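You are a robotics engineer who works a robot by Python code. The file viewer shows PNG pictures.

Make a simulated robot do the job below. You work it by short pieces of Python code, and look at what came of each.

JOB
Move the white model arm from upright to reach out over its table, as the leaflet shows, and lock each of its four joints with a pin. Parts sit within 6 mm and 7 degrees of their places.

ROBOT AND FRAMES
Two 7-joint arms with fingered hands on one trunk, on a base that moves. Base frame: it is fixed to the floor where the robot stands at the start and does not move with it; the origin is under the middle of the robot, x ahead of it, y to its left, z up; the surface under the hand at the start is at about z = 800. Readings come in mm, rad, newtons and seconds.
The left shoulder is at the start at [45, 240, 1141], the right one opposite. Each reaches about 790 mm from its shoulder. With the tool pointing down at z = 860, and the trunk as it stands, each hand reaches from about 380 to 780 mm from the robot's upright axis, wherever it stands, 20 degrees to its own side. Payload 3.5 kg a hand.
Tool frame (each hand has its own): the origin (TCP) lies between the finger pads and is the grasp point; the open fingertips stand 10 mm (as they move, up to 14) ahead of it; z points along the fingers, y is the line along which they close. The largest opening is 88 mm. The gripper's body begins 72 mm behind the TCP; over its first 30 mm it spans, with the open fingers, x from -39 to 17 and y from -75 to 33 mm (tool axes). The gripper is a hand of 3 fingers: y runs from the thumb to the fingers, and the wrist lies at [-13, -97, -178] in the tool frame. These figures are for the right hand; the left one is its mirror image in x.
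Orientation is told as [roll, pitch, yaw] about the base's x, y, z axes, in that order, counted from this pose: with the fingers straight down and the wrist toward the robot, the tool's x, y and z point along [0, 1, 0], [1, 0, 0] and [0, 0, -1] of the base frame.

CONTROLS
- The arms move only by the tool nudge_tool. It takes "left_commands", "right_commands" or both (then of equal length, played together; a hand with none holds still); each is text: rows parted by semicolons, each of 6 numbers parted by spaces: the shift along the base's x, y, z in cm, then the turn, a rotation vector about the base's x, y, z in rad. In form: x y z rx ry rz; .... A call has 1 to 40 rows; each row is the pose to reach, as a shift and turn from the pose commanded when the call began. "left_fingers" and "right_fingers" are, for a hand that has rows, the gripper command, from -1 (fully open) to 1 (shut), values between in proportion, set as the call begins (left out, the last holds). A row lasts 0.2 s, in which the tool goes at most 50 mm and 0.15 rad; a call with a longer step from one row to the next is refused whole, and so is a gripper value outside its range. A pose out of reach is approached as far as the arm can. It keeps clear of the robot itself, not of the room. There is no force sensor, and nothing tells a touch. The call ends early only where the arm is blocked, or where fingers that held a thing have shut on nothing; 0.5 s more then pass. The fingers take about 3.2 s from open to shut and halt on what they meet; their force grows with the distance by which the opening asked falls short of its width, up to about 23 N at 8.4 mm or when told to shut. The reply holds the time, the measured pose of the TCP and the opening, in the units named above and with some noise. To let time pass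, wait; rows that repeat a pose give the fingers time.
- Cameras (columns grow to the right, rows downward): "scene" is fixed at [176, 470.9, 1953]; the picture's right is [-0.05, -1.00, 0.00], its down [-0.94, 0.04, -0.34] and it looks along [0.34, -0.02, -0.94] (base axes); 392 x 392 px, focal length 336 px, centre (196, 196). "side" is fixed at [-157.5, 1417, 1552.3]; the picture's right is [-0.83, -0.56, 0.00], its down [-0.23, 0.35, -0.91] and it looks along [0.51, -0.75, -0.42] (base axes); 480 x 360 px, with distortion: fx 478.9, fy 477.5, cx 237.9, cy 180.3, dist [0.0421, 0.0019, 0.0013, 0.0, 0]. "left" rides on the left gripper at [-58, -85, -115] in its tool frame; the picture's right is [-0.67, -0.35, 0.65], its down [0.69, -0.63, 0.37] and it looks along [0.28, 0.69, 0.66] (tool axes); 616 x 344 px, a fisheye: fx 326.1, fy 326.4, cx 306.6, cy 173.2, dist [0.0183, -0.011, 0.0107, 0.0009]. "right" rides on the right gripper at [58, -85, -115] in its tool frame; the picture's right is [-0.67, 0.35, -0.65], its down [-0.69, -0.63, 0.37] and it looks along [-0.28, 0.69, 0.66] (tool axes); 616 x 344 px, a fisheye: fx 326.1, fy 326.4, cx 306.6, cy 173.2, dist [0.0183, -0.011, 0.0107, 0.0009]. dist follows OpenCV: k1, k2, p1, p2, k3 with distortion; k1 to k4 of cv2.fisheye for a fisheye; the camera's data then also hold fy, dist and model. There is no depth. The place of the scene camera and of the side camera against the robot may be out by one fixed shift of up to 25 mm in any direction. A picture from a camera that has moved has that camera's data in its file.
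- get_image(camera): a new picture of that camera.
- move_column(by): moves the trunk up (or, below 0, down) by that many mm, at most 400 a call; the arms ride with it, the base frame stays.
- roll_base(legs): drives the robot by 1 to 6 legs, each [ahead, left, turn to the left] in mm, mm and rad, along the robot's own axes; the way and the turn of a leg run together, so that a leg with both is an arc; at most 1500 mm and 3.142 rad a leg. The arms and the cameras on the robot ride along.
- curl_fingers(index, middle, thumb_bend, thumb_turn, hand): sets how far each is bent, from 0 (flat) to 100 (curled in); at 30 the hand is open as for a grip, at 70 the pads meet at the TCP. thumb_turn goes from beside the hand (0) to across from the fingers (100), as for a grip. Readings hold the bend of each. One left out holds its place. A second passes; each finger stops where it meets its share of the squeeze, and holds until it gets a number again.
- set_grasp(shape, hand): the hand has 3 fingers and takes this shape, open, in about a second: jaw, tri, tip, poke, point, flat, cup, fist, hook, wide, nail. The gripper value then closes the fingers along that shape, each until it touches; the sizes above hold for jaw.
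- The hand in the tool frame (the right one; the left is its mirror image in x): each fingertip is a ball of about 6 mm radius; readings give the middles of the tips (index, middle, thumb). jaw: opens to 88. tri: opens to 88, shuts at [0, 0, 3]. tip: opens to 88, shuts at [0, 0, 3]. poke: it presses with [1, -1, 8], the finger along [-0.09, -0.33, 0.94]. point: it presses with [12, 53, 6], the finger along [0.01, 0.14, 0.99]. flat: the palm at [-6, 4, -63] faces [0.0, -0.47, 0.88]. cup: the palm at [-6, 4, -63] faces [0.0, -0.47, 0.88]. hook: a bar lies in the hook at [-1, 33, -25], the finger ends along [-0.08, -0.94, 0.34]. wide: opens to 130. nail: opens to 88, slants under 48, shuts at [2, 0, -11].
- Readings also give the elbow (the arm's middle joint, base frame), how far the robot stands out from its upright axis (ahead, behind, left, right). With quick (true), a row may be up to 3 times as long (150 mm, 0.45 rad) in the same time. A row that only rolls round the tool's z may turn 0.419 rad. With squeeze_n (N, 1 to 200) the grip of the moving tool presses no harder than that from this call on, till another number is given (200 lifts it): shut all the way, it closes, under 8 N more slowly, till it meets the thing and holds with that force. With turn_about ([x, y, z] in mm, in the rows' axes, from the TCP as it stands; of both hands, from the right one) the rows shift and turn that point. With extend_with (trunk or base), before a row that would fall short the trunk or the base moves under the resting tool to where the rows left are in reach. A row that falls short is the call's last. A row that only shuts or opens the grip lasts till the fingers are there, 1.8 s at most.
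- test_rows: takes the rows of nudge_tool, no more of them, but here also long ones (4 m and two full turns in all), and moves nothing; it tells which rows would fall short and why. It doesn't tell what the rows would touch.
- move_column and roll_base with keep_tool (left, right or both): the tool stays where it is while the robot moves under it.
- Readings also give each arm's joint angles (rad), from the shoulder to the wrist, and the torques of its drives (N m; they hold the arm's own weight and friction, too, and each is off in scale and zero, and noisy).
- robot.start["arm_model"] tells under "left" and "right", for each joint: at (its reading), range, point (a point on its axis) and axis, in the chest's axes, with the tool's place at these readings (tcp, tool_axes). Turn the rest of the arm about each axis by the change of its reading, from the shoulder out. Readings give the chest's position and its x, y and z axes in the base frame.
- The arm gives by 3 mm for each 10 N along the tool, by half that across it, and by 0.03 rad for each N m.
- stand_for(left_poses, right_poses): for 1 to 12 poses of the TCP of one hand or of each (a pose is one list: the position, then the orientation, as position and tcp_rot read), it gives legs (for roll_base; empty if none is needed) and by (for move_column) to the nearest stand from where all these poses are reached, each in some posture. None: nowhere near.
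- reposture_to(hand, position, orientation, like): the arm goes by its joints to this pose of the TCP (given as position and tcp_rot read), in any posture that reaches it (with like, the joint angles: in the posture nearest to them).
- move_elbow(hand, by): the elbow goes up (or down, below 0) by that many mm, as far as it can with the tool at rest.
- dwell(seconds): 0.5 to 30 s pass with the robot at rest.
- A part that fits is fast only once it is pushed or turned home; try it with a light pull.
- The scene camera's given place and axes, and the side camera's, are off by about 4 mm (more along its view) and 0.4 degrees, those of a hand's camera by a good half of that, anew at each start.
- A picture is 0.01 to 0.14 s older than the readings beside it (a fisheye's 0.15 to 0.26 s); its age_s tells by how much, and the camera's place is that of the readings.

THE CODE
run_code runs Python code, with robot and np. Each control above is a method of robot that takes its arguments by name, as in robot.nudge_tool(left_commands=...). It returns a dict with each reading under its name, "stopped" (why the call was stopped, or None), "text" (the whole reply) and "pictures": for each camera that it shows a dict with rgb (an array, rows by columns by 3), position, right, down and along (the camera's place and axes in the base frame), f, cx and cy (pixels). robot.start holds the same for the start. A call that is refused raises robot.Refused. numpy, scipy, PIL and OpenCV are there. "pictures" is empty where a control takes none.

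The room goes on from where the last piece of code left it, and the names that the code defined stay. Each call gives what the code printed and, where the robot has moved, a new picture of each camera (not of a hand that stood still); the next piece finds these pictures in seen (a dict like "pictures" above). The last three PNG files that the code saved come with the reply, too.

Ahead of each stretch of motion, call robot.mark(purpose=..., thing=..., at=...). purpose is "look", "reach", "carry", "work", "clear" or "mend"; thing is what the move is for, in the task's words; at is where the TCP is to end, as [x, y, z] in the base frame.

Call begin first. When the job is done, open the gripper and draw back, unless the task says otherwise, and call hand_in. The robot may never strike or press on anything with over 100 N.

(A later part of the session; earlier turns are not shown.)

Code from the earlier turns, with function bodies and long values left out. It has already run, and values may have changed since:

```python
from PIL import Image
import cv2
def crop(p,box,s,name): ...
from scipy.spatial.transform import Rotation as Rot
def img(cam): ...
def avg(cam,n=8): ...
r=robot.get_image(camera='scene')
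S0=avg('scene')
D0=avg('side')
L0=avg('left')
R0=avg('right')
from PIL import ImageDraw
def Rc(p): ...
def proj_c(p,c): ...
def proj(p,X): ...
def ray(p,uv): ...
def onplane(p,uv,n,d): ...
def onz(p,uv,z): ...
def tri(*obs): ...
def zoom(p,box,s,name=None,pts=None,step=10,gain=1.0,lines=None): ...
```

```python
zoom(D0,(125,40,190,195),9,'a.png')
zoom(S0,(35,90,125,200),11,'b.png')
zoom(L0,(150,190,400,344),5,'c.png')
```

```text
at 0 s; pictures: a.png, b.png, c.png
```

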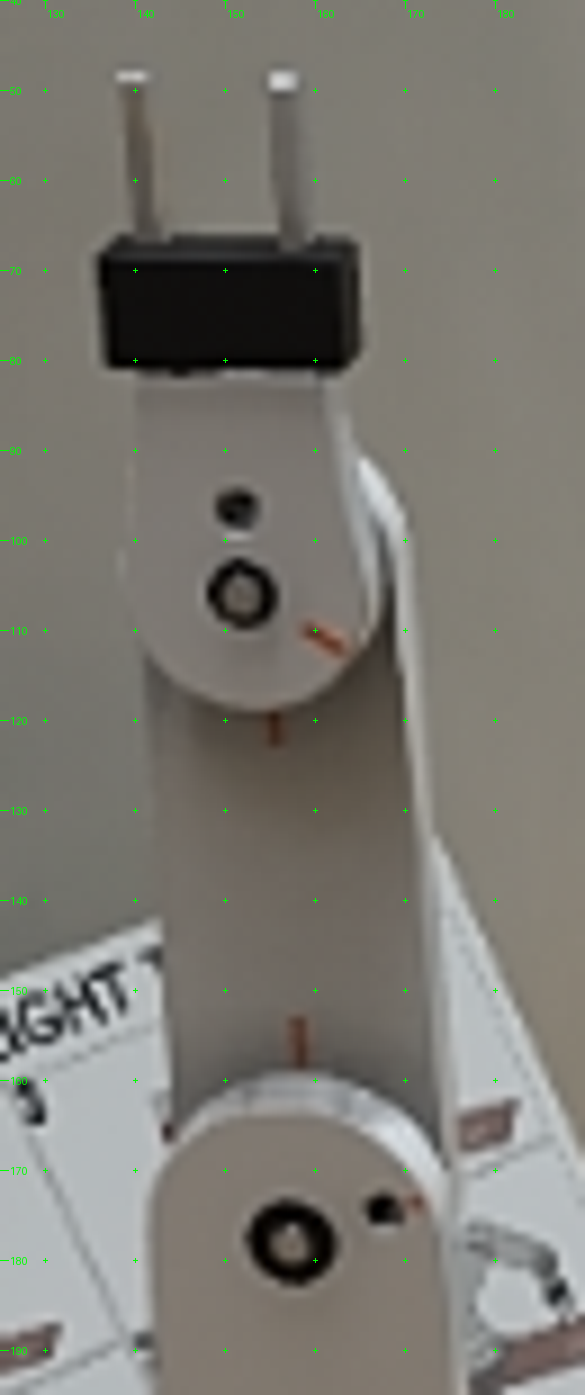

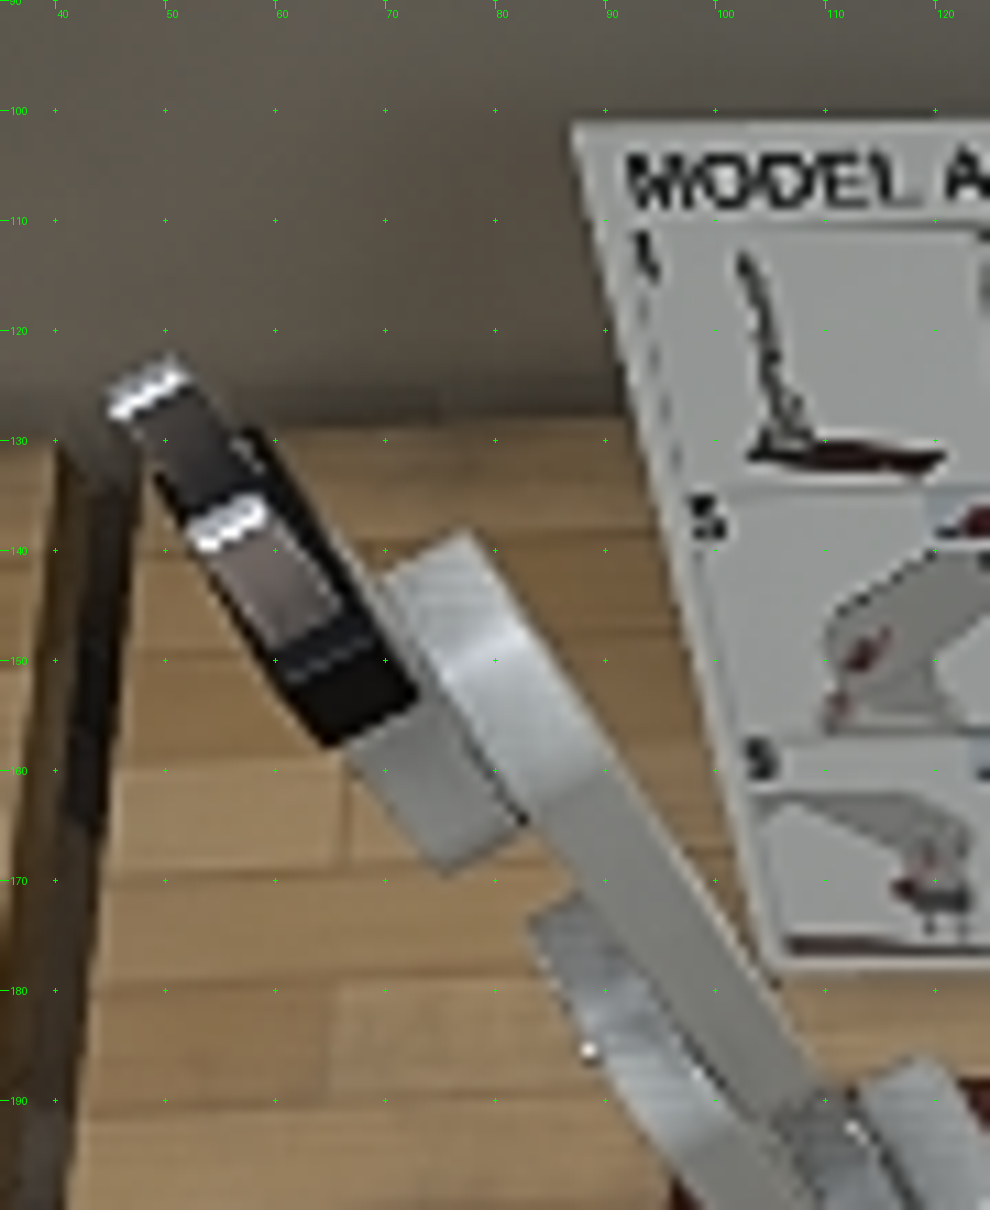

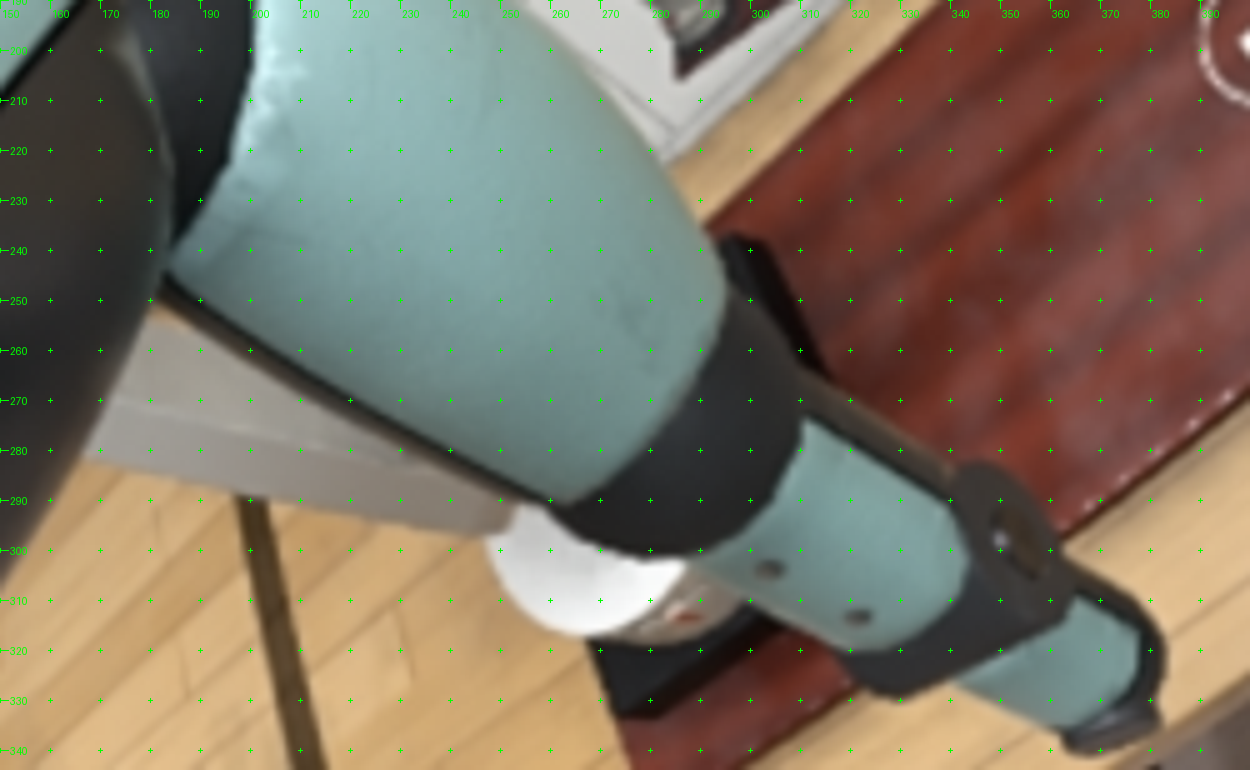

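```python
from scipy.optimize import least_squares
OBS={
'FR':[('S',S0,(218.5,186.6)),('L',L0,(409.6,124.5)),('R',R0,(116.6,18.4)),('D',D0,(222.3,219.6))],
'NR':[('S',S0,(222.4,233.4)),('L',L0,(475.1,190.2)),('R',R0,(29.7,65.5)),('D',D0,(270.6,235.8))],
'NL':[('S',S0,(96.4,240.1)),('D',D0,(173.4,320.1))],
'RL':[('S',S0,(245,219.6)),('L',L0,(494.8,133.6)),('D',D0,(271.4,221.6))],
'p1':[('S',S0,(258,214.2)),('L',L0,(502.7,96.3)),('R',R0,(112.3,84.3)),('D',D0,(277.5,200.5))],
'p2':[('S',S0,(268.6,213.6)),('L',L0,(518.3,79.7)),('R',R0,(130.8,103.7)),('D',D0,(283.2,196.2))],
'p3':[('S',S0,(279.1,213.2)),('L',L0,(533,63.2)),('R',R0,(149.7,123.2)),('D',D0,(288.5,192.1))],
'p4':[('S',S0,(289.6,212.8)),('L',L0,(546.7,47.7)),('R',R0,(169.3,142.7)),('D',D0,(293.6,188.1))],
'b1':[('S',S0,(196.5,213)),('L',L0,(404.8,194.7)),('R',R0,(42.5,8.2)),('D',D0,(232.5,241))],
'b5':[('L',L0,(426.9,223.2)),('R',R0,(8.2,25)),('D',D0,(251.2,247.6))],
'h0':[('S',S0,(102.4,207.5)),('D',D0,(150.2,275.2))],
'tf':[('S',S0,(48.4,125.6)),('D',D0,(139.6,48.4))],
'tn':[('S',S0,(55.8,137.7)),('D',D0,(156.3,48.9))],
'el':[('S',S0,(88.5,185.4)),('D',D0,(157.3,178.2))],
'pl':[('S',S0,(99,232)),('D',D0,(169.8,305.5)),('L',L0,(274.5,332))],
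'lTL':[('S',S0,(87,101)),('D',D0,(55.7,175.3))],
'lTR':[('S',S0,(222,99)),('L',L0,(280.5,-1.5))],
'lBR':[('S',S0,(218.5,176.3)),('L',L0,(399,114.3)),('R',R0,(134.3,15.5)),('D',D0,(211.5,218.2))],
}
def corr(p,k,C):
    q=dict(p); c=C[k]; R=Rc(p)
    u,_,vt=np.linalg.svd(R); R=u@vt
    q['position']=p['position']+R.T@c[:3]+(C['shift'] if k in 'SD' else 0)
    R2=Rot.from_rotvec(c[3:]).as_matrix()@R
    q['right'],q['down'],q['along']=R2
    return q
def bundle(OBS,extra=None):
    names=list(OBS)
    X0=np.array([tri(*[(p,uv) for _,p,uv in OBS[n]])[0] for n in names])
    def unpack(x):
        C={k:x[6*i:6*i+6] for i,k in enumerate('SDLR')}; C['shift']=x[24:27]
        return C,dict(zip(names,x[27:].reshape(-1,3)))
    def res(x):
        C,X=unpack(x); r=[]; cache={}
        for n in names:
            for k,p,uv in OBS[n]:
                if id(p) not in cache: cache[id(p)]=corr(p,k,C)
                r+=list((proj(cache[id(p)],X[n])-uv)/0.35)
        for k in 'SD': r+=list(C[k][:3]/np.array([3,3,5]))+list(C[k][3:]/0.005)
        for k in 'LR': r+=list(C[k][:3]/np.array([1.7,1.7,2.7]))+list(C[k][3:]/0.0035)
        r+=list(C['shift']/14)
        if extra: r+=list(extra(C,X))
        return np.array(r)
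    s=least_squares(res,np.r_[np.zeros(27),X0.ravel()],x_scale='jac',loss='soft_l1',f_scale=2)
    C,X=unpack(s.x)
    return C,X,s
C,X,s=bundle(OBS)
for k in C: print(k,C[k][:3],C[k][3:]*1000)
for n in X: print(n,X[n],[np.round(proj(corr(p,k,C),X[n])-uv,1) for k,p,uv in OBS[n]])
S=corr(S0,'S',C);D=corr(D0,'D',C)
R0m=np.array([[0,1,0],[1,0,0],[0,0,-1.]]).T
def Rtool(rpy): return Rot.from_euler('xyz',rpy).as_matrix()@R0m
def rpy_of(R): return Rot.from_matrix(R@R0m.T).as_euler('xyz')
st=robot.start
tips=lambda st,h: np.array(st[h+'_position'])+np.array(st[h+'_fingertips'])@Rtool(st[h+'_tcp_rot']).T
T=np.r_[tips(st,'left'),tips(st,'right')]
zoom(D,(260,80,390,165),9,'a.png',pts=proj(D,T))
zoom(S,(335,195,392,285),12,'b.png',pts=proj(S,T))
```

```text
S [-0.67 -1.24 -0.54] [ 3.24 -5.63 -2.19]
D [ 1.07  0.99 -0.63] [-1.3   3.05 -4.59]
L [ 0.57 -0.61  0.27] [ 0.57 -1.65 -0.01]
R [-0.29 -0.37 -1.32] [-2.13  1.81 -2.79]
shift [-2.36 12.91 -4.45] []
FR [611.2  375.62 813.21] [array([-0.1, -0.2]), array([0. , 0.1]), array([0., 0.]), array([ 0.1, -0.1])]
NR [437.36 374.79 812.05] [array([-0.1, -0.1]), array([-0.1, -0. ]), array([-0. ,  0.1]), array([ 0.1, -0.1])]
NL [435.44 808.53 812.82] [array([-0.1, -0.2]), array([0.1, 0. ])]
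RL [484.39 290.14 804.7 ] [array([-0.,  0.]), array([ 0., -0.]), array([-0., -0.])]
p1 [484.43 254.12 863.82] [array([0.1, 0.2]), array([-0.1,  0.2]), array([ 0.2, -0. ]), array([ 0.1, -0.1])]
p2 [484.89 217.91 863.01] [array([0.1, 0.2]), array([-0.1, -0.1]), array([-0.1,  0. ]), array([-0.1,  0.1])]
p3 [484.85 182.01 863.2 ] [array([0.2, 0.1]), array([-0.1,  0. ]), array([-0.,  0.]), array([ 0., -0.])]
p4 [484.89 146.39 863.29] [array([ 0.1, -0. ]), array([-0.2, -0. ]), array([-0.1,  0.1]), array([ 0.1, -0. ])]
b1 [514.64 460.81 812.5 ] [array([-0.2,  0.1]), array([0.1, 0. ]), array([0., 0.]), array([-0.1, -0.1])]
b5 [450.82 460.69 811.92] [array([0.2, 0.1]), array([ 0.1, -0.2]), array([-0.1,  0.1])]
h0 [530.63 775.52 876.65] [array([-0. , -0.1]), array([0.1, 0. ])]
tf [ 529.    745.38 1392.2 ] [array([-0.2, -0.3]), array([0.3, 0.2])]
tn [ 501.73  728.8  1391.81] [array([-0., -0.]), array([0., 0.])]
el [ 511.11  747.56 1121.33] [array([0.3, 0.5]), array([-0.4, -0.2])]
pl [458.34 793.23 832.47] [array([ 0.6, -0.1]), array([-0. ,  0.1]), array([-0.2,  0.1])]
lTL [ 815.22  785.24 1067.96] [array([0.2, 0.3]), array([-0.2, -0.1])]
lTR [ 807.27  367.17 1062.92] [array([-0.1,  0. ]), array([ 0., -0.])]
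lBR [656.05 373.4  802.14] [array([-0.6, -0.1]), array([ 0.5, -0.5]), array([-0.2, -0.2]), array([-0.1,  0.2])]
at 0 s; pictures: a.png, b.png
```

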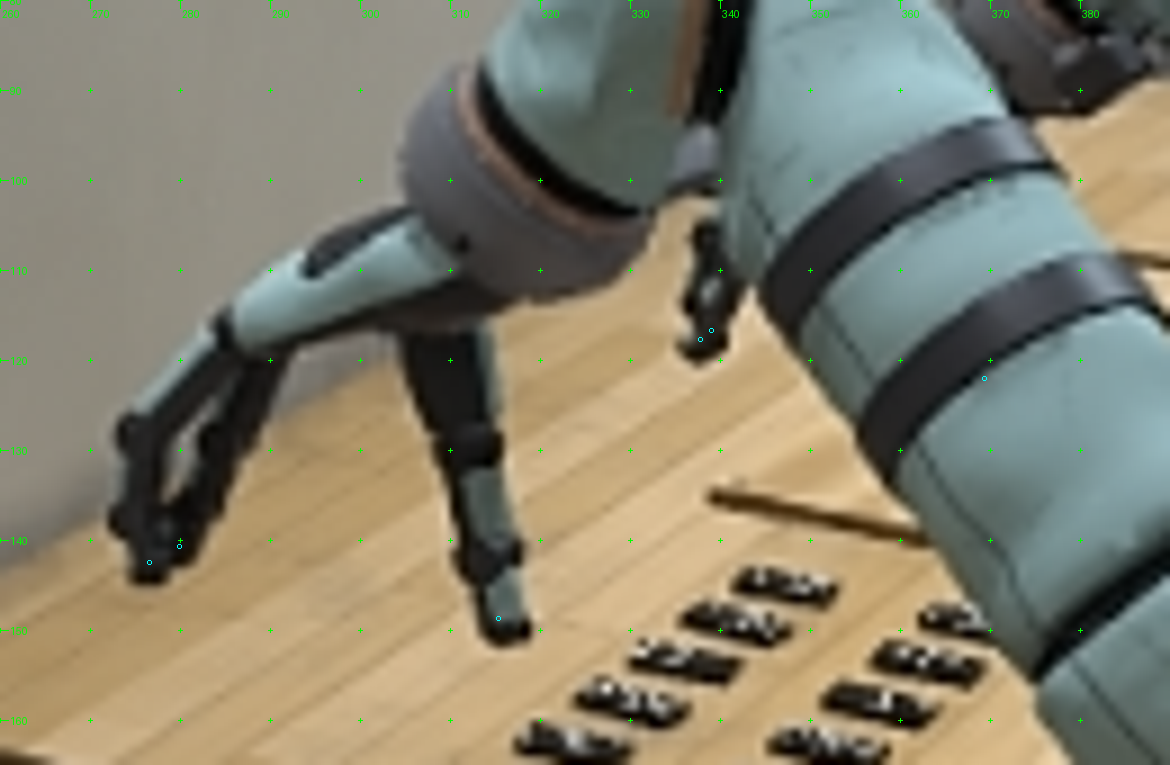

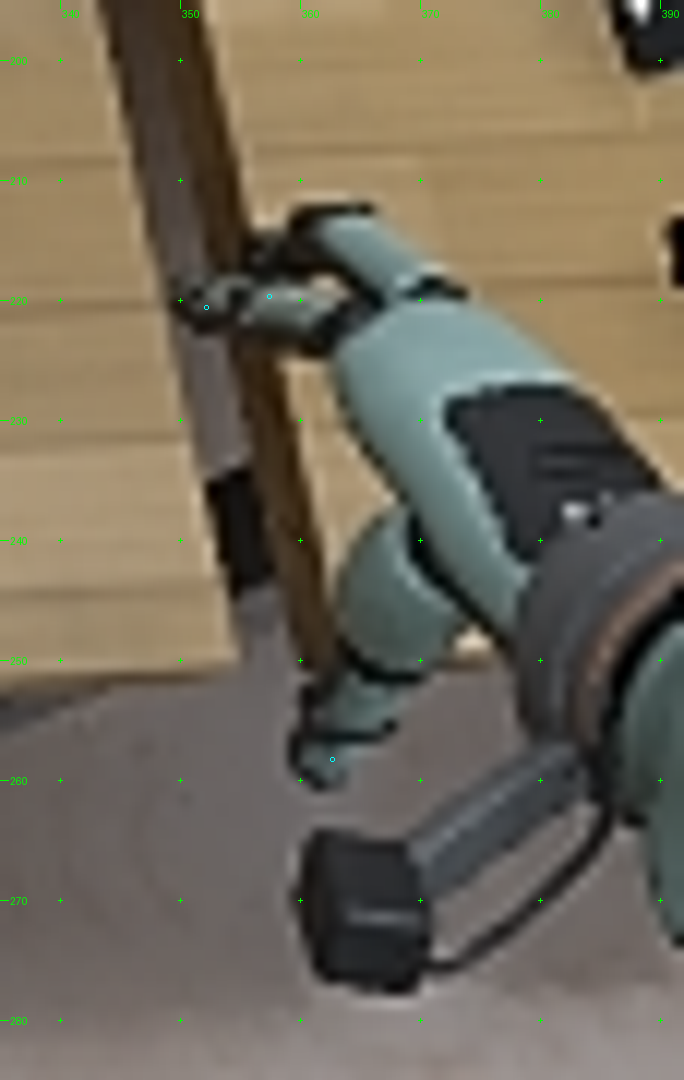

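```python
def rect(p,O,u,v,ur,vr,s,name=None,step=20,gain=1.0,pts=None,circles=None):
    O,u,v=map(lambda a:np.array(a,float),(O,u,v))
    us=np.arange(ur[0],ur[1],1/s)+0.5/s; vs=np.arange(vr[1],vr[0],-1/s)-0.5/s
    U,V=np.meshgrid(us,vs); Pw=O+U[...,None]*u+V[...,None]*v
    uv=proj(p,Pw.reshape(-1,3)).reshape(*U.shape,2)-0.5
    a=cv2.remap(p['rgb'],uv[...,0].astype(np.float32),uv[...,1].astype(np.float32),cv2.INTER_CUBIC)
    if gain!=1: a=(255*(a/255.)**(1/gain)).astype(np.uint8)
    im=Image.fromarray(a); d=ImageDraw.Draw(im)
    if step:
        for x in np.arange(np.ceil(ur[0]/step)*step,ur[1],step):
            d.text(((x-ur[0])*s+2,2),'%g'%x,fill=(0,255,0))
            for y in np.arange(np.ceil(vr[0]/step)*step,vr[1],step):
                Xp=(x-ur[0])*s;Y=(vr[1]-y)*s; d.line([(Xp-2,Y),(Xp+2,Y)],fill=(0,255,0)); d.line([(Xp,Y-2),(Xp,Y+2)],fill=(0,255,0))
        for y in np.arange(np.ceil(vr[0]/step)*step,vr[1],step): d.text((2,(vr[1]-y)*s-5),'%g'%y,fill=(0,255,0))
    if pts is not None:
        for q in pts:
            Xp=(q[0]-ur[0])*s;Y=(vr[1]-q[1])*s; d.ellipse([Xp-2,Y-2,Xp+2,Y+2],outline=(0,255,255))
    if circles is not None:
        for q in circles:
            Xp=(q[0]-ur[0])*s;Y=(vr[1]-q[1])*s; r=q[2]*s; d.ellipse([Xp-r,Y-r,Xp+r,Y+r],outline=(0,255,255))
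    if name: im.save(name)
    return im
def hcat(ims,name):
    W=sum(i.width for i in ims);H=max(i.height for i in ims); o=Image.new('RGB',(W,H));x=0
    for i in ims: o.paste(i,(x,0)); x+=i.width
    o.save(name)
A0=np.array([515.,737,0]); ez=np.array([0,0,1.]); ex=np.array([1.,0,0]); ey=np.array([0,1.,0])
ang=np.radians(210); u0=np.array([np.cos(ang),np.sin(ang),0]); n0=np.cross(u0,ez)
print(u0,n0)
hcat([rect(D,A0+n0*9,u0,ez,(-70,70),(860,1140),4),rect(D,A0+n0*9,u0,ez,(-70,70),(1130,1410),4)],'a.png')
hcat([rect(S,A0+ez*876,-ey,ex,(-90,90),(-90,90),4),rect(D,A0+ez*876,-ey,ex,(-90,90),(-90,90),4)],'b.png')
# leaflet
lO=X['lBR']; lv=(X['lTR']+X['lTL'])/2-lO; lv[1]=0; Lh=np.linalg.norm(lv); lv/=Lh
rect(S,lO,-ey,lv,(-420,5),(-5,315),3.5,'c.png',step=0)
```

```text
[-0.87 -0.5   0.  ] [-0.5   0.87  0.  ]
at 0 s; pictures: a.png, b.png, c.png
```

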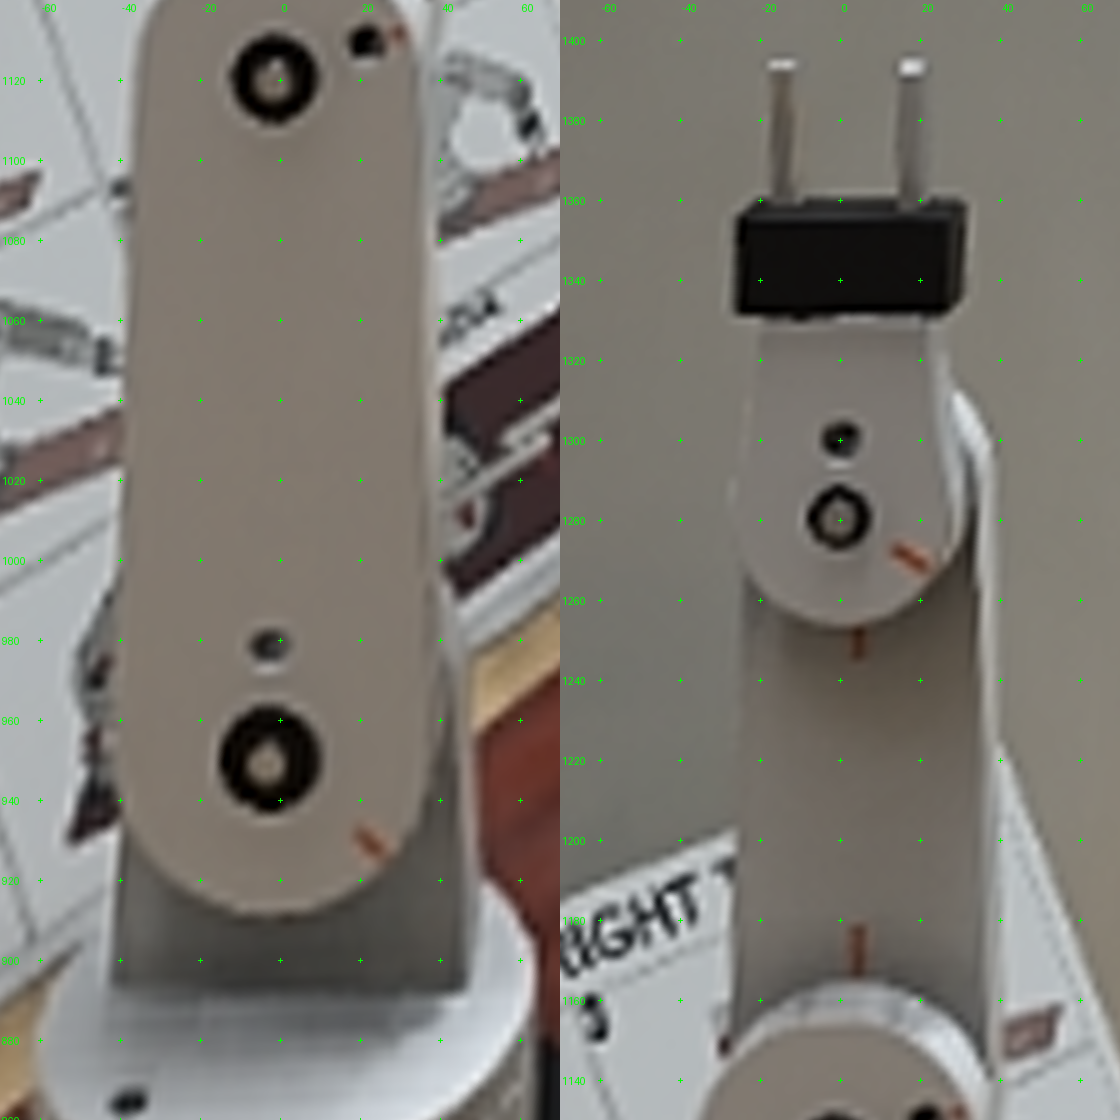

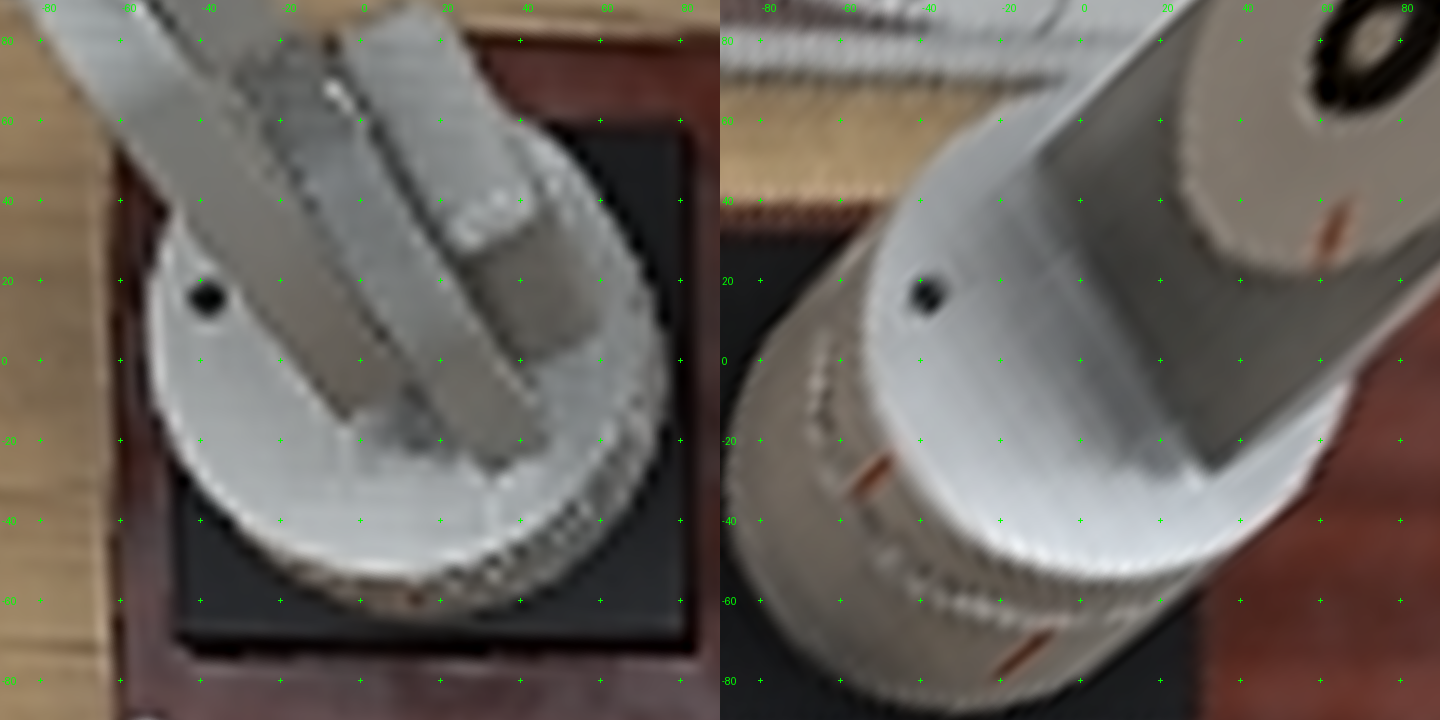

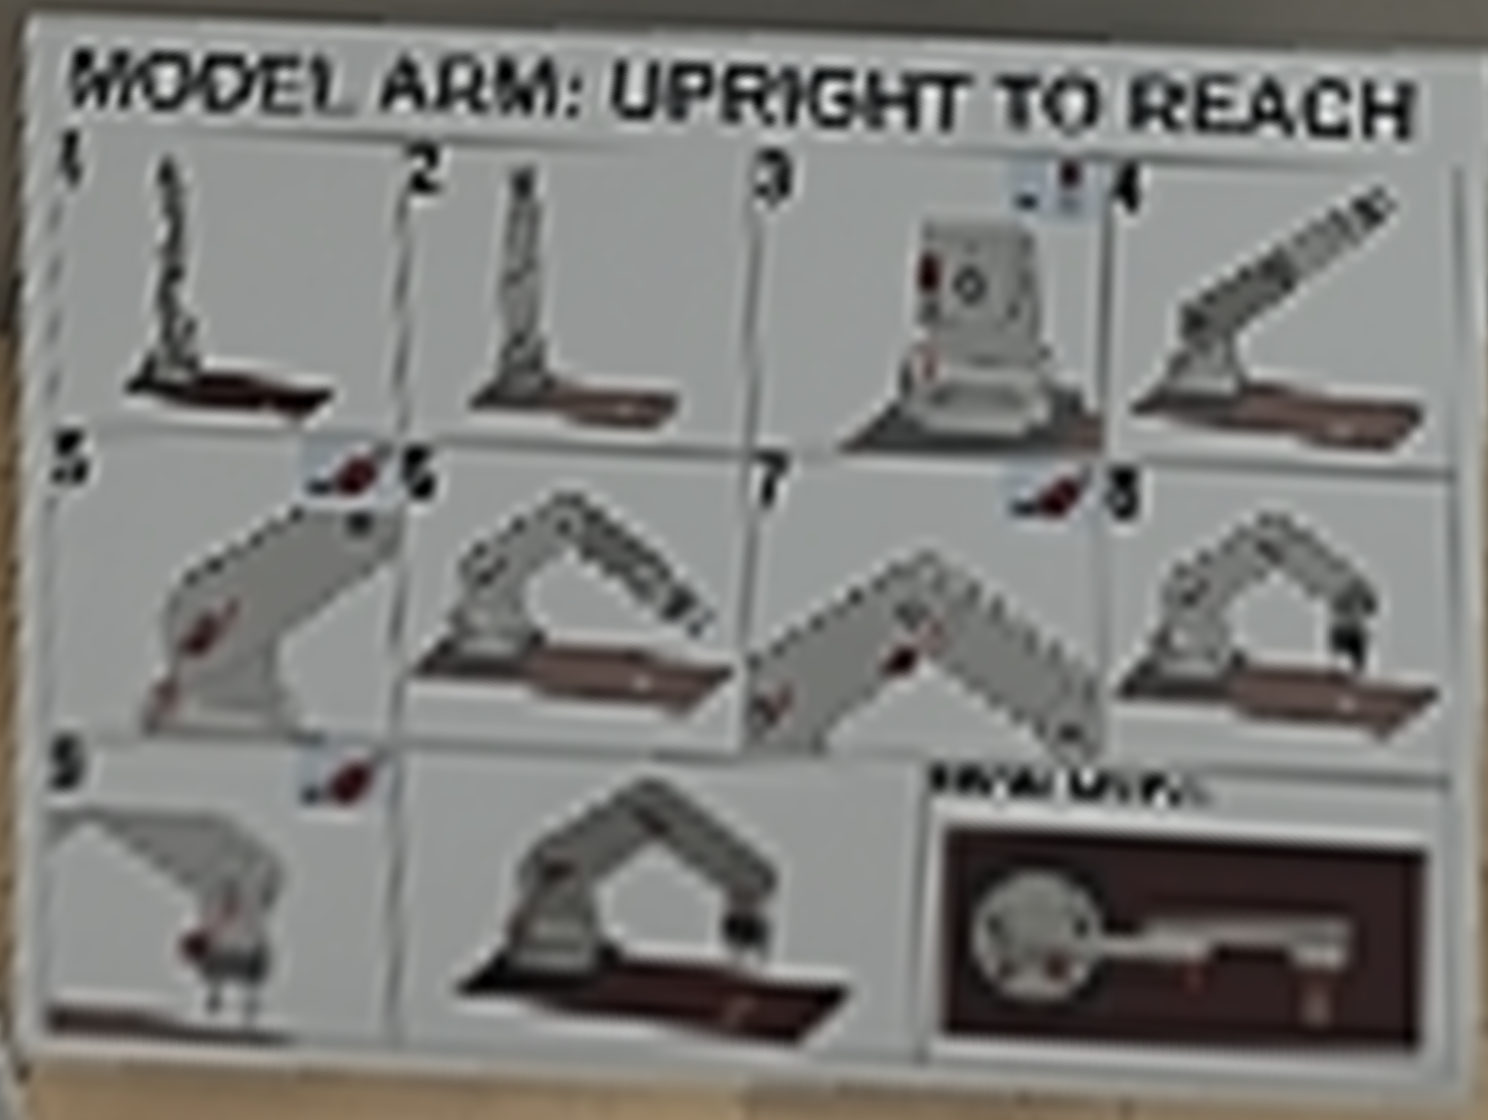

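```python
from scipy.spatial.transform import Slerp
from scipy.interpolate import PchipInterpolator
AM=robot.start['arm_model']
def rv(v): return Rot.from_rotvec(np.array(v,float)).as_matrix()
def logR(R): return Rot.from_matrix(R).as_rotvec()
rad=np.radians; deg=np.degrees; nrm=np.linalg.norm
def unit(v): v=np.array(v,float); return v/nrm(v)
def fk(h,q):
    m=AM[h]; R=np.eye(3); t=np.zeros(3); pts=[];axs=[]
    for i in range(7):
        p=np.array(m['point'][i]); a=unit(m['axis'][i])
        pts.append(R@p+t); axs.append(R@a)
        Ri=rv(a*(q[i]-m['at'][i])); t=R@(p-Ri@p)+t; R=R@Ri
    return R@np.array(m['tcp'])+t, R@np.array(m['tool_axes']).T, np.array(pts), np.array(axs)
def frame(y,z):
    z=unit(z); y=np.array(y,float); y=unit(y-z*(y@z)); return np.c_[np.cross(y,z),y,z]
def simik(h,q,poses,cp,cR):
    q=np.array(q,float); rg=np.array(AM[h]['range']); out=[]
    for P_,R_ in poses:
        Pc=cR.T@(P_-cp); Rc_=cR.T@R_
        for it in range(25):
            p,R,pts,axs=fk(h,q); e=np.r_[(Pc-p)/300,logR(Rc_@R.T)]
            J=np.r_[np.cross(axs,p-pts).T/300,axs.T]
            Ji=J.T@np.linalg.inv(J@J.T+1e-4*np.eye(6))
            z=(q-rg.mean(1))/(np.diff(rg,axis=1)[:,0]/2)
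            dq=Ji@e+(np.eye(7)-Ji@J)@(-0.03*z**3)*(it<15)
            q=np.clip(q+np.clip(dq,-.2,.2),rg[:,0],rg[:,1])
        out.append((q.copy(),nrm(e),cR@pts[3]+cp))
    return out
def line(a,b,n):
    w=logR(b[1]@a[1].T)
    return [(a[0]+(b[0]-a[0])*s,rv(w*s)@a[1]) for s in np.arange(1,n+1)/n]
def rows(cur,poses):
    return '; '.join(' '.join('%.4f'%v for v in np.r_[(p-cur[0])/10,logR(R@cur[1].T)]) for p,R in poses)
CMD={h:(np.array(st[h+'_position']),Rtool(st[h+'_tcp_rot'])) for h in ('left','right')}
AX=np.array([522.5,730.,0])
def Lgrip(b,sh,r=150,back=0,tilt=0):
    # b: base angle from final (rad), sh shoulder angle
    R=frame([0,-1,0],[np.cos(tilt),0,-np.sin(tilt)]); p=np.array([-9-2.,0,r])-back*R[:,2]
    Rs=rv(ex*sh); Rb=rv(ez*b)
    return AX+Rb@(Rs@p+ez*950),Rb@Rs@R
off=np.array([-40,480,0.])
cp=np.array(st['chest position'])+off; cR=np.array(st['chest axes']).T
cur=(CMD['left'][0]+off,CMD['left'][1])
tl=rad(15)
pl=line(cur,Lgrip(rad(-60),0,back=80,tilt=tl),12)+[Lgrip(rad(b),0,tilt=tl) for b in range(-60,1,15)]+[Lgrip(0,rad(s),tilt=tl) for s in range(10,51,10)]
for o in simik('left',st['left_joint angles'],pl,cp,cR): print(o[0],round(o[1],3),o[2])
print(robot.test_rows(left_commands=rows(cur,pl))['text'])
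cur=(CMD['right'][0]+off,CMD['right'][1])
t=rad(40); Rin1=frame([0,1,0],[np.sin(t),0,-np.cos(t)]); Rp1=rv(ez*rad(-45))@Rin1
Rp=Rtool([0,0,rad(40)]); Rh=frame([0,1,0],[1,0,0])
W=[cur,(np.array([485,254,855.]),Rp1),(np.array([487,760,930.]),Rin1),(np.array([487,760,890.]),Rin1),(np.array([485,218,855.]),Rp),(np.array([430,708,968.]),Rh),(np.array([490,708,968.]),Rh),(np.array([485,182,855.]),Rp),(np.array([430,579,1047.]),Rh),(np.array([430,461,960.]),Rh)]
pr=sum([line(a,b,4) for a,b in zip(W,W[1:])],[])
for o in simik('right',st['right_joint angles'],pr,cp,cR)[3::4]: print(o[0],round(o[1],3),o[2])
print(robot.test_rows(right_commands=rows(cur,pr))['text'])
print(onz(S,(200,257),800),onz(S,(100,264),800))
```

```text
[-0.37  1.41  1.22  2.12  2.22 -1.78  0.73] 0.0 [ -26.39 1020.35 1126.13]
[-0.24  1.33  1.12  2.14  2.18 -1.67  0.49] 0.0 [ -17.26 1018.56 1096.19]
[-0.12  1.25  1.02  2.14  2.17 -1.59  0.23] 0.0 [  -3.95 1013.84 1066.25]
[-0.01  1.16  0.94  2.12  2.2  -1.54 -0.03] 0.0 [  13.92 1006.16 1038.23]
[ 0.1   1.09  0.85  2.07  2.27 -1.54 -0.29] 0.0 [  35.98  996.05 1014.39]
[ 0.21  1.02  0.78  1.99  2.37 -1.58 -0.54] 0.0 [ 61.06 984.72 996.9 ]
[ 0.31  0.97  0.7   1.89  2.48 -1.66 -0.77] 0.0 [ 87.61 973.77 987.26]
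[ 0.41  0.94  0.62  1.77  2.62 -1.77 -0.97] 0.0 [114.46 964.55 986.05]
[ 0.52  0.93  0.52  1.63  2.76 -1.91 -1.15] 0.0 [141.83 956.85 992.66]
[ 0.66  0.9   0.44  1.48  2.86 -2.14 -1.24] 0.056 [ 175.4   943.49 1002.13]
[ 0.78  0.94  0.3   1.29  2.86 -2.35 -1.36] 0.3 [ 199.22  940.84 1027.39]
[ 0.96  1.18 -0.15  1.05  2.86 -2.51 -1.62] 0.804 [ 202.09  963.59 1101.26]
[ 1.01  0.78  0.1   1.09  2.86 -2.46 -1.55] 0.214 [ 259.22  887.15 1039.5 ]
[ 0.85  0.68  0.3   1.43  2.62 -2.14 -1.54] 0.0 [235.61 879.44 990.08]
[ 0.74  0.6   0.38  1.7   2.28 -1.88 -1.48] 0.0 [213.35 871.11 956.58]
[ 0.65  0.56  0.37  1.94  1.92 -1.66 -1.36] 0.0 [194.05 864.82 934.4 ]
[ 0.6   0.53  0.3   2.13  1.53 -1.53 -1.14] 0.0 [182.87 858.7  921.76]
[ 0.65  0.61  0.15  2.17  1.44 -1.56 -1.08] 0.0 [194.56 872.14 940.24]
[ 0.72  0.67 -0.01  2.19  1.35 -1.61 -1.01] 0.0 [209.27 880.53 960.64]
[ 0.8   0.72 -0.19  2.2   1.27 -1.69 -0.94] 0.0 [226.11 882.5  981.12]
[ 0.89  0.74 -0.37  2.2   1.21 -1.78 -0.88] 0.0 [243.6  877.62 999.38]
[ 0.98  0.74 -0.55  2.18  1.16 -1.88 -0.83] 0.0 [ 260.04  866.85 1013.58]
left hand would fall short: row 10, 11, 12, 13, 14 (row 10: joint 5 at its end (1 is at the shoulder); short by 4.0 mm and 0.052 rad; another posture of the arm reaches the last pose; with extend_with the robot looks for a place from which the rows are in reach)
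left fingertips at the last pose, as now bent (base frame): [[551.0, 107.0, 1008.0], [555.0, 96.0, 1015.0], [551.0, 166.0, 1087.0]]
[ 2.1   0.75 -2.57  2.12 -2.86  1.1  -1.71] 0.523 [ 305.87  170.27 1271.86]
[ 2.29 -0.26 -2.36  0.94 -1.63  0.11 -2.69] 0.0 [ 240.59  461.93 1222.72]
[ 2.12 -0.26 -2.26  0.87 -1.95  0.22 -2.63] 0.0 [ 257.78  451.64 1183.82]
[ 2.02  1.11 -2.55  1.77 -2.15 -0.09 -2.15] 0.0 [ 260.48   72.3  1261.01]
[ 2.7  -0.4  -2.46  1.56 -2.86  1.38 -1.86] 0.435 [ 157.27  505.2  1271.23]
[ 2.51 -0.4  -2.57  1.37 -2.86  1.23 -1.82] 0.391 [ 192.08  495.53 1241.06]
[ 2.03  1.15 -2.57  1.72 -2.36 -0.19 -1.94] 0.092 [ 251.85   62.66 1262.62]
[ 2.97 -0.4  -2.54  2.12 -2.86  1.52 -1.4 ] 0.551 [ 104.13  511.49 1304.99]
[ 2.67 -0.4  -2.57  2.24 -2.86  1.98 -1.29] 0.832 [ 164.12  502.67 1268.57]
right hand would fall short: row 3, 4, 5, 6, 7, 8, 9, 10, 11, 12, 18, 19, 20, 21, 22, 23, 24, 25, 26, 27, 28, 30, 31, 32, 33, 34, 35, 36 (row 3: joint 5 at its end (1 is at the shoulder); short by 30.0 mm and 0.07 rad; another posture of the arm reaches the last pose; with extend_with the robot looks for a place from which the rows are in reach)
right fingertips at the last pose, as now bent (base frame): [[470.0, 30.0, 956.0], [471.0, 31.0, 970.0], [469.0, -69.0, 961.0]]
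[361.46 456.03 800.  ] [354.76 795.68 800.  ]
at 0 s; pictures: scene, side
```

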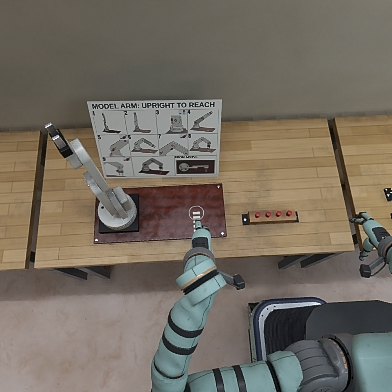

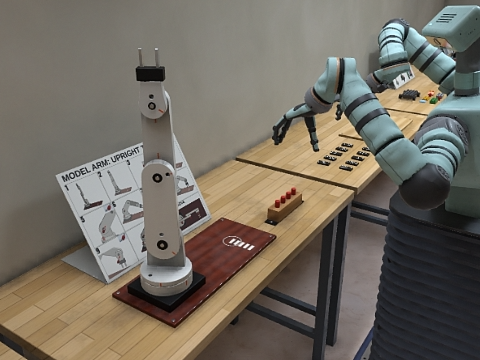

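```python
def rod(a,t):
    K=np.array([[0,-a[2],a[1]],[a[2],0,-a[0]],[-a[1],a[0],0]]); return np.eye(3)+np.sin(t)*K+(1-np.cos(t))*(K@K)
AMc={h:(np.array(AM[h]['point']),np.array([unit(a) for a in AM[h]['axis']]),np.array(AM[h]['at']),np.array(AM[h]['tcp']),np.array(AM[h]['tool_axes']).T) for h in AM}
def fk(h,q):
    P_,A_,at,tcp,TA=AMc[h]; R=np.eye(3); t=np.zeros(3); pts=np.zeros((7,3));axs=np.zeros((7,3))
    for i in range(7):
        p=P_[i]; pts[i]=R@p+t; axs[i]=R@A_[i]
        Ri=rod(A_[i],q[i]-at[i]); t=R@(p-Ri@p)+t; R=R@Ri
    return R@tcp+t, R@TA, pts, axs
rng=np.random.default_rng(0)
def allik(h,pose,cp,cR,n=14):
    rg=np.array(AM[h]['range']); sols=[]
    for i in range(n):
        q=rg[:,0]+np.diff(rg,axis=1)[:,0]*rng.uniform(.15,.85,7)
        o=simik(h,q,[pose]*5,cp,cR)[-1]
        if o[1]<0.005 and not any(nrm(o[0]-s[0])<1.0 for s in sols): sols.append(o)
    return sols
off=np.array([0,560,0.]); cp=np.array(st['chest position'])+off
def Rhor(rho): return frame([0,np.cos(rad(rho)),-np.sin(rad(rho))],[1,0,0])
KP={'pick1':(np.array([485,254,855.]),Rp1),'ins1':(np.array([487,760,890.]),Rin1),'pick':(np.array([485,200,855.]),Rp)}
for rho in (-60,0,60):
    KP['sh%d'%rho]=(np.array([480,708,968.]),Rhor(rho)); KP['wr%d'%rho]=(np.array([480,461,960.]),Rhor(rho))
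for k,v in KP.items():
    print(k)
    for o in allik('right',v,cp,cR): print('   ',o[0],o[2])
for a in [(-60,0),(0,0),(0,50)]:
    print(a)
    for o in allik('left',Lgrip(rad(a[0]),rad(a[1]),tilt=tl),cp,cR): print('   ',o[0],o[2])
```

```text
pick1
    [ 1.77  1.34 -2.31  2.21  2.8   0.99 -2.17] [ 258.65   93.37 1218.39]
    [ 0.2   0.78 -0.18  2.18  0.74 -1.33  0.  ] [107.31 114.5  920.39]
    [ 1.03  1.46 -1.39  2.22  0.42 -1.01  0.96] [ 200.8    49.02 1134.45]
ins1
    [ 0.91 -0.16 -0.72  1.47  0.6  -1.36 -0.29] [261.09 423.99 930.99]
    [ 1.78  0.2  -1.7   1.49  0.8  -0.8   0.72] [ 369.28  400.95 1151.43]
pick
    [ 0.34  0.96 -0.01  1.75 -2.3   1.48  2.26] [142.18  79.81 972.59]
    [ 1.36  1.58 -1.71  1.79 -1.21  0.44  2.47] [ 191.53   47.99 1189.29]
    [ 0.4   0.57  0.32  1.76  1.62 -1.99  0.03] [164.83 160.08 902.58]
    [ 1.95  1.43 -2.5   1.77 -0.11  0.24  1.64] [ 231.51   82.99 1246.02]
    [ 1.49  1.57 -1.87  1.79  2.24 -0.39 -0.54] [ 197.66   52.42 1199.94]
    [ 1.34 -0.14  1.68  1.79  1.62  2.55  0.22] [ 333.63  401.62 1012.87]
sh-60
    [ 0.93  0.07 -1.34  1.48 -0.98 -1.5   1.63] [274.53 364.41 923.29]
    [ 0.74  0.   -1.15  1.47  1.17  1.23 -2.3 ] [230.73 370.25 890.27]
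    [ 0.46 -0.17 -0.88  1.46 -1.83 -0.84  1.52] [155.36 403.13 862.15]
    [ 1.31  0.09 -1.72  1.48 -0.33 -2.03  2.02] [ 334.51  388.19 1007.63]
    [ 0.24 -0.38 -0.65  1.45  0.3   0.59 -1.61] [ 94.5  451.32 867.04]
wr-60
    [-0.07 -0.17 -0.18  2.   -0.99  0.47  0.03] [ 18.87 375.42 841.95]
    [-0.03 -0.01 -0.28  2.    2.86 -0.35  2.96] [ 27.99 329.11 835.92]
    [-0.01  0.07 -0.33  2.   -0.14  0.33 -0.63] [ 34.41 308.4  835.48]
    [ 1.12  0.86 -1.77  2.04  1.18  1.96 -2.28] [ 299.92  157.22 1033.59]
    [ 0.75  0.85 -1.33  2.04 -1.06 -1.49  1.88] [233.57 135.94 968.03]
    [ 0.26  0.56 -0.74  2.02 -1.65 -0.79  1.72] [118.01 181.07 874.88]
sh0
    [ 0.57 -0.04 -0.87  1.81 -0.34 -0.82 -0.61] [190.86 371.11 868.43]
    [ 0.58 -0.03 -0.88  1.81  2.36  0.83  2.12] [194.87 368.68 869.87]
    [ 1.04  0.23 -1.26  1.83 -0.24 -1.22  0.16] [308.64 324.88 955.79]
wr0
    [ 0.35  0.77 -0.65  2.29  2.73  0.56  2.4 ] [145.25 129.68 918.  ]
    [ 0.83  1.09 -1.23  2.31 -0.53 -0.9   0.45] [ 232.12   91.64 1031.47]
    [ 0.24  0.6  -0.49  2.28  0.21 -0.53 -0.95] [114.61 165.78 882.83]
    [ 1.37  1.1  -1.84  2.31 -0.51 -1.27  0.93] [ 296.09  119.48 1123.43]
    [ 0.07  0.1  -0.2   2.27 -2.66  0.8   0.89] [ 59.37 294.76 835.56]
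    [ 0.07  0.11 -0.21  2.27  0.89 -0.79 -1.83] [ 59.92 292.26 835.78]
sh60
    [ 2.12  0.11 -1.88  1.73 -2.86  1.4   2.41] [ 341.12  450.15 1238.44]
    [ 1.38  0.12 -1.28  1.73  0.78 -1.87 -0.49] [ 349.92  387.74 1040.34]
    [ 0.69 -0.31 -0.77  1.71  0.09 -1.72 -1.39] [199.17 452.65 901.74]
wr60
    [ 0.55  0.54 -0.62  2.37  0.64 -1.72 -1.29] [206.06 197.36 901.34]
    [ 0.38  0.22 -0.43  2.36  2.63  1.76  0.4 ] [154.75 275.05 853.39]
(-60, 0)
    [ 0.93  1.04 -0.35  1.51 -1.17  1.67  0.09] [ 260.03 1018.94 1060.81]
    [ 1.38  1.36 -1.21  1.53 -2.82 -1.45 -2.57] [ 250.39 1040.52 1176.58]
    [ 1.56  1.38 -1.47  1.54 -0.38  1.44 -0.37] [ 251.62 1035.52 1203.09]
(0, 0)
    [ 0.6   0.58  0.04  2.35 -2.69  1.44  1.48] [222.29 946.71 926.69]
    [ 0.67  0.1   0.28  2.36  1.36 -1.94 -0.98] [238.34 811.36 891.09]
    [-0.85  2.29  0.92  2.25 -0.25 -0.48  1.04] [ 180.34 1028.29 1282.92]
    [ 1.63  1.61 -1.5   2.39  0.17 -0.51  0.46] [ 194.23 1062.31 1229.  ]
    [ 0.62  0.97 -0.16  2.35  1.14 -1.06 -0.66] [ 209.09 1027.33 1001.86]
    [ 1.1   1.53 -0.88  2.38  0.56 -0.56  0.02] [ 194.58 1072.51 1172.36]
    [ 2.51 -0.31  2.57  2.37  1.74  2.37 -1.29] [ 258.65  580.19 1279.13]
(0, 50)
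    [ 1.91  0.9  -1.61  2.23  1.14 -1.45 -0.1 ] [ 341.77  905.4  1248.65]
    [ 2.63  0.56 -2.39  2.21  0.8  -0.83  0.47] [ 267.83  772.34 1397.69]
    [ 0.76 -0.15 -0.29  2.18  2.11  2.34  0.18] [238.19 717.25 904.25]
at 0 s; pictures: none, as the robot has not moved
```

```python
def hand_caps(h,op=88):
    o=op/2+5; m=1 if h=='right' else -1
    c=[((5,o,2),(9,o*0.6+25,-35),8),((9,o*0.6+25,-35),(8,25,-68),10),
       ((-9,o,3),(-12,o*0.6+25,-35),8),((-12,o*0.6+25,-35),(-14,25,-68),10),
       ((0,-o,1),(0,-o*0.5-15,-40),9),((0,-o*0.5-15,-40),(0,-30,-78),13),
       ((-4,15,-76),(-8,-35,-102),24),((-12,-45,-110),(-13,-55,-122),41),((-13,-55,-122),(-13,-97,-178),43),
       ((60,-90,-120),(62,-97,-126),22),((20,-70,-120),(58,-90,-120),8)]
    return [(np.array(a)*[m,1,1],np.array(b)*[m,1,1],r) for a,b,r in c]
def spheres(h,pose,op=88,elbow=None):
    out=[]
    for i,(a,b,r) in enumerate(hand_caps(h,op)):
        for s_ in np.linspace(0,1,5): out.append(np.r_[pose[0]+pose[1]@(a+(b-a)*s_),r,i])
    if elbow is not None:
        w=pose[0]+pose[1]@np.array([-13 if h=='right' else 13,-97,-178])
        for s_ in np.linspace(0,1,8): out.append(np.r_[w+(elbow-w)*s_,50,20])
    return np.array(out)
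def clear(a,b):
    d=nrm(a[:,None,:3]-b[None,:,:3],axis=2)-a[:,None,3]-b[None,:,3]; i,j=np.unravel_index(d.argmin(),d.shape)
    return round(d.min()),int(a[i,4]),int(b[j,4])
def drawsph(p,sp,box,s):
    im=zoom(p,box,s); d=ImageDraw.Draw(im)
    for q in sp:
        uv=proj(p,q[:3]); r=q[3]*p['f']/((q[:3]-p['position'])@p['along'])*s
        x=(uv[0]-box[0])*s;y=(uv[1]-box[1])*s; d.ellipse([x-r,y-r,x+r,y+r],outline=(255,255,0))
    return im
sp=spheres('left',CMD['left'],elbow=np.array(st['left_elbow']))
hcat([drawsph(D,sp,(260,45,390,165),6),drawsph(S,sp,(150,210,260,330),6)],'a.png')
for t_ in (30,40,50):
  for tl_ in (0,15):
    Ri=frame([0,1,0],[np.sin(rad(t_)),0,-np.cos(rad(t_))])
    print(t_,tl_,clear(spheres('left',Lgrip(0,0,tilt=rad(tl_)),70),spheres('right',(np.array([487,760,932.]),Ri),16)))
for rho in (-45,-20,0,20):
    print(rho,clear(spheres('left',Lgrip(0,rad(50),tilt=tl),70),spheres('right',(np.array([460,708,968.]),Rhor(rho)),16)))
for off in (np.array([-20,600,0.]),np.array([0,640,0.])):
    cur=(CMD['left'][0]+off,CMD['left'][1]); cp=np.array(st['chest position'])+off
    pl=line(cur,Lgrip(rad(-60),0,back=50,tilt=tl),12)+[Lgrip(rad(b),0,tilt=tl) for b in range(-60,1,15)]+[Lgrip(0,rad(s),tilt=tl) for s in range(10,51,10)]
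    for o in simik('left',st['left_joint angles'],pl,cp,cR)[10::2]: print(o[0],round(o[1],3),o[2])
    print(robot.test_rows(left_commands=rows(cur,pl))['text'])
```

```text
30 0 (-18, 6, 8)
30 15 (-3, 6, 8)
40 0 (1, 6, 8)
40 15 (17, 6, 8)
50 0 (22, 6, 8)
50 15 (41, 6, 8)
-45 (73, 9, 6)
-20 (78, 9, 7)
0 (63, 9, 7)
20 (47, 9, 7)
[ 0.76  0.74  0.18  1.69  2.68 -1.87 -1.45] 0.0 [ 232.02 1019.13  982.37]
[ 0.95  0.61  0.02  1.46  2.67 -2.   -1.64] 0.0 [281.06 969.3  997.51]
[ 0.73  0.55  0.1   1.96  1.96 -1.52 -1.4 ] 0.0 [235.83 971.91 944.6 ]
[ 0.69  0.51 -0.09  2.28  1.14 -1.44 -0.8 ] 0.0 [228.69 958.87 930.04]
[ 0.94  0.58 -0.4   2.24  1.08 -1.69 -0.63] 0.0 [281.39 951.62 983.79]
[ 1.16  0.55 -0.71  2.13  1.1  -1.93 -0.51] 0.0 [ 319.9   918.73 1029.21]
left hand would fall short: row 21, 22 (row 21: the arm would meet the other arm; short by 28.0 mm and 0.209 rad; the last pose is in reach with the trunk moved by 100.0 mm; with extend_with the robot looks for a place from which the rows are in reach)
left fingertips at the last pose, as now bent (base frame): [[531.0, -13.0, 1008.0], [535.0, -24.0, 1015.0], [531.0, 46.0, 1087.0]]
[ 0.73  0.71  0.14  1.83  2.58 -1.74 -1.43] 0.0 [ 248.54 1052.93  971.82]
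[ 0.92  0.57 -0.03  1.6   2.56 -1.87 -1.63] 0.0 [297.64 999.09 983.97]
[ 0.73  0.55 -0.01  2.07  1.83 -1.41 -1.32] 0.0 [ 256.57 1008.37  942.95]
[ 0.74  0.47 -0.21  2.35  1.01 -1.5  -0.65] 0.0 [259.92 981.4  930.68]
[ 1.01  0.5  -0.51  2.26  1.02 -1.79 -0.48] 0.0 [316.32 963.01 988.06]
[ 1.24  0.45 -0.8   2.11  1.1  -2.03 -0.37] 0.0 [ 351.45  923.82 1036.76]
left hand would fall short: row 19, 20, 21, 22 (row 19: the arm would meet the other arm; short by 9.0 mm and 0.07 rad; the last pose is in reach with the trunk moved by 50.0 mm; with extend_with the robot looks for a place from which the rows are in reach)
left fingertips at the last pose, as now bent (base frame): [[511.0, -53.0, 1008.0], [515.0, -64.0, 1015.0], [511.0, 6.0, 1087.0]]
at 0 s; pictures: scene, side, a.png
```

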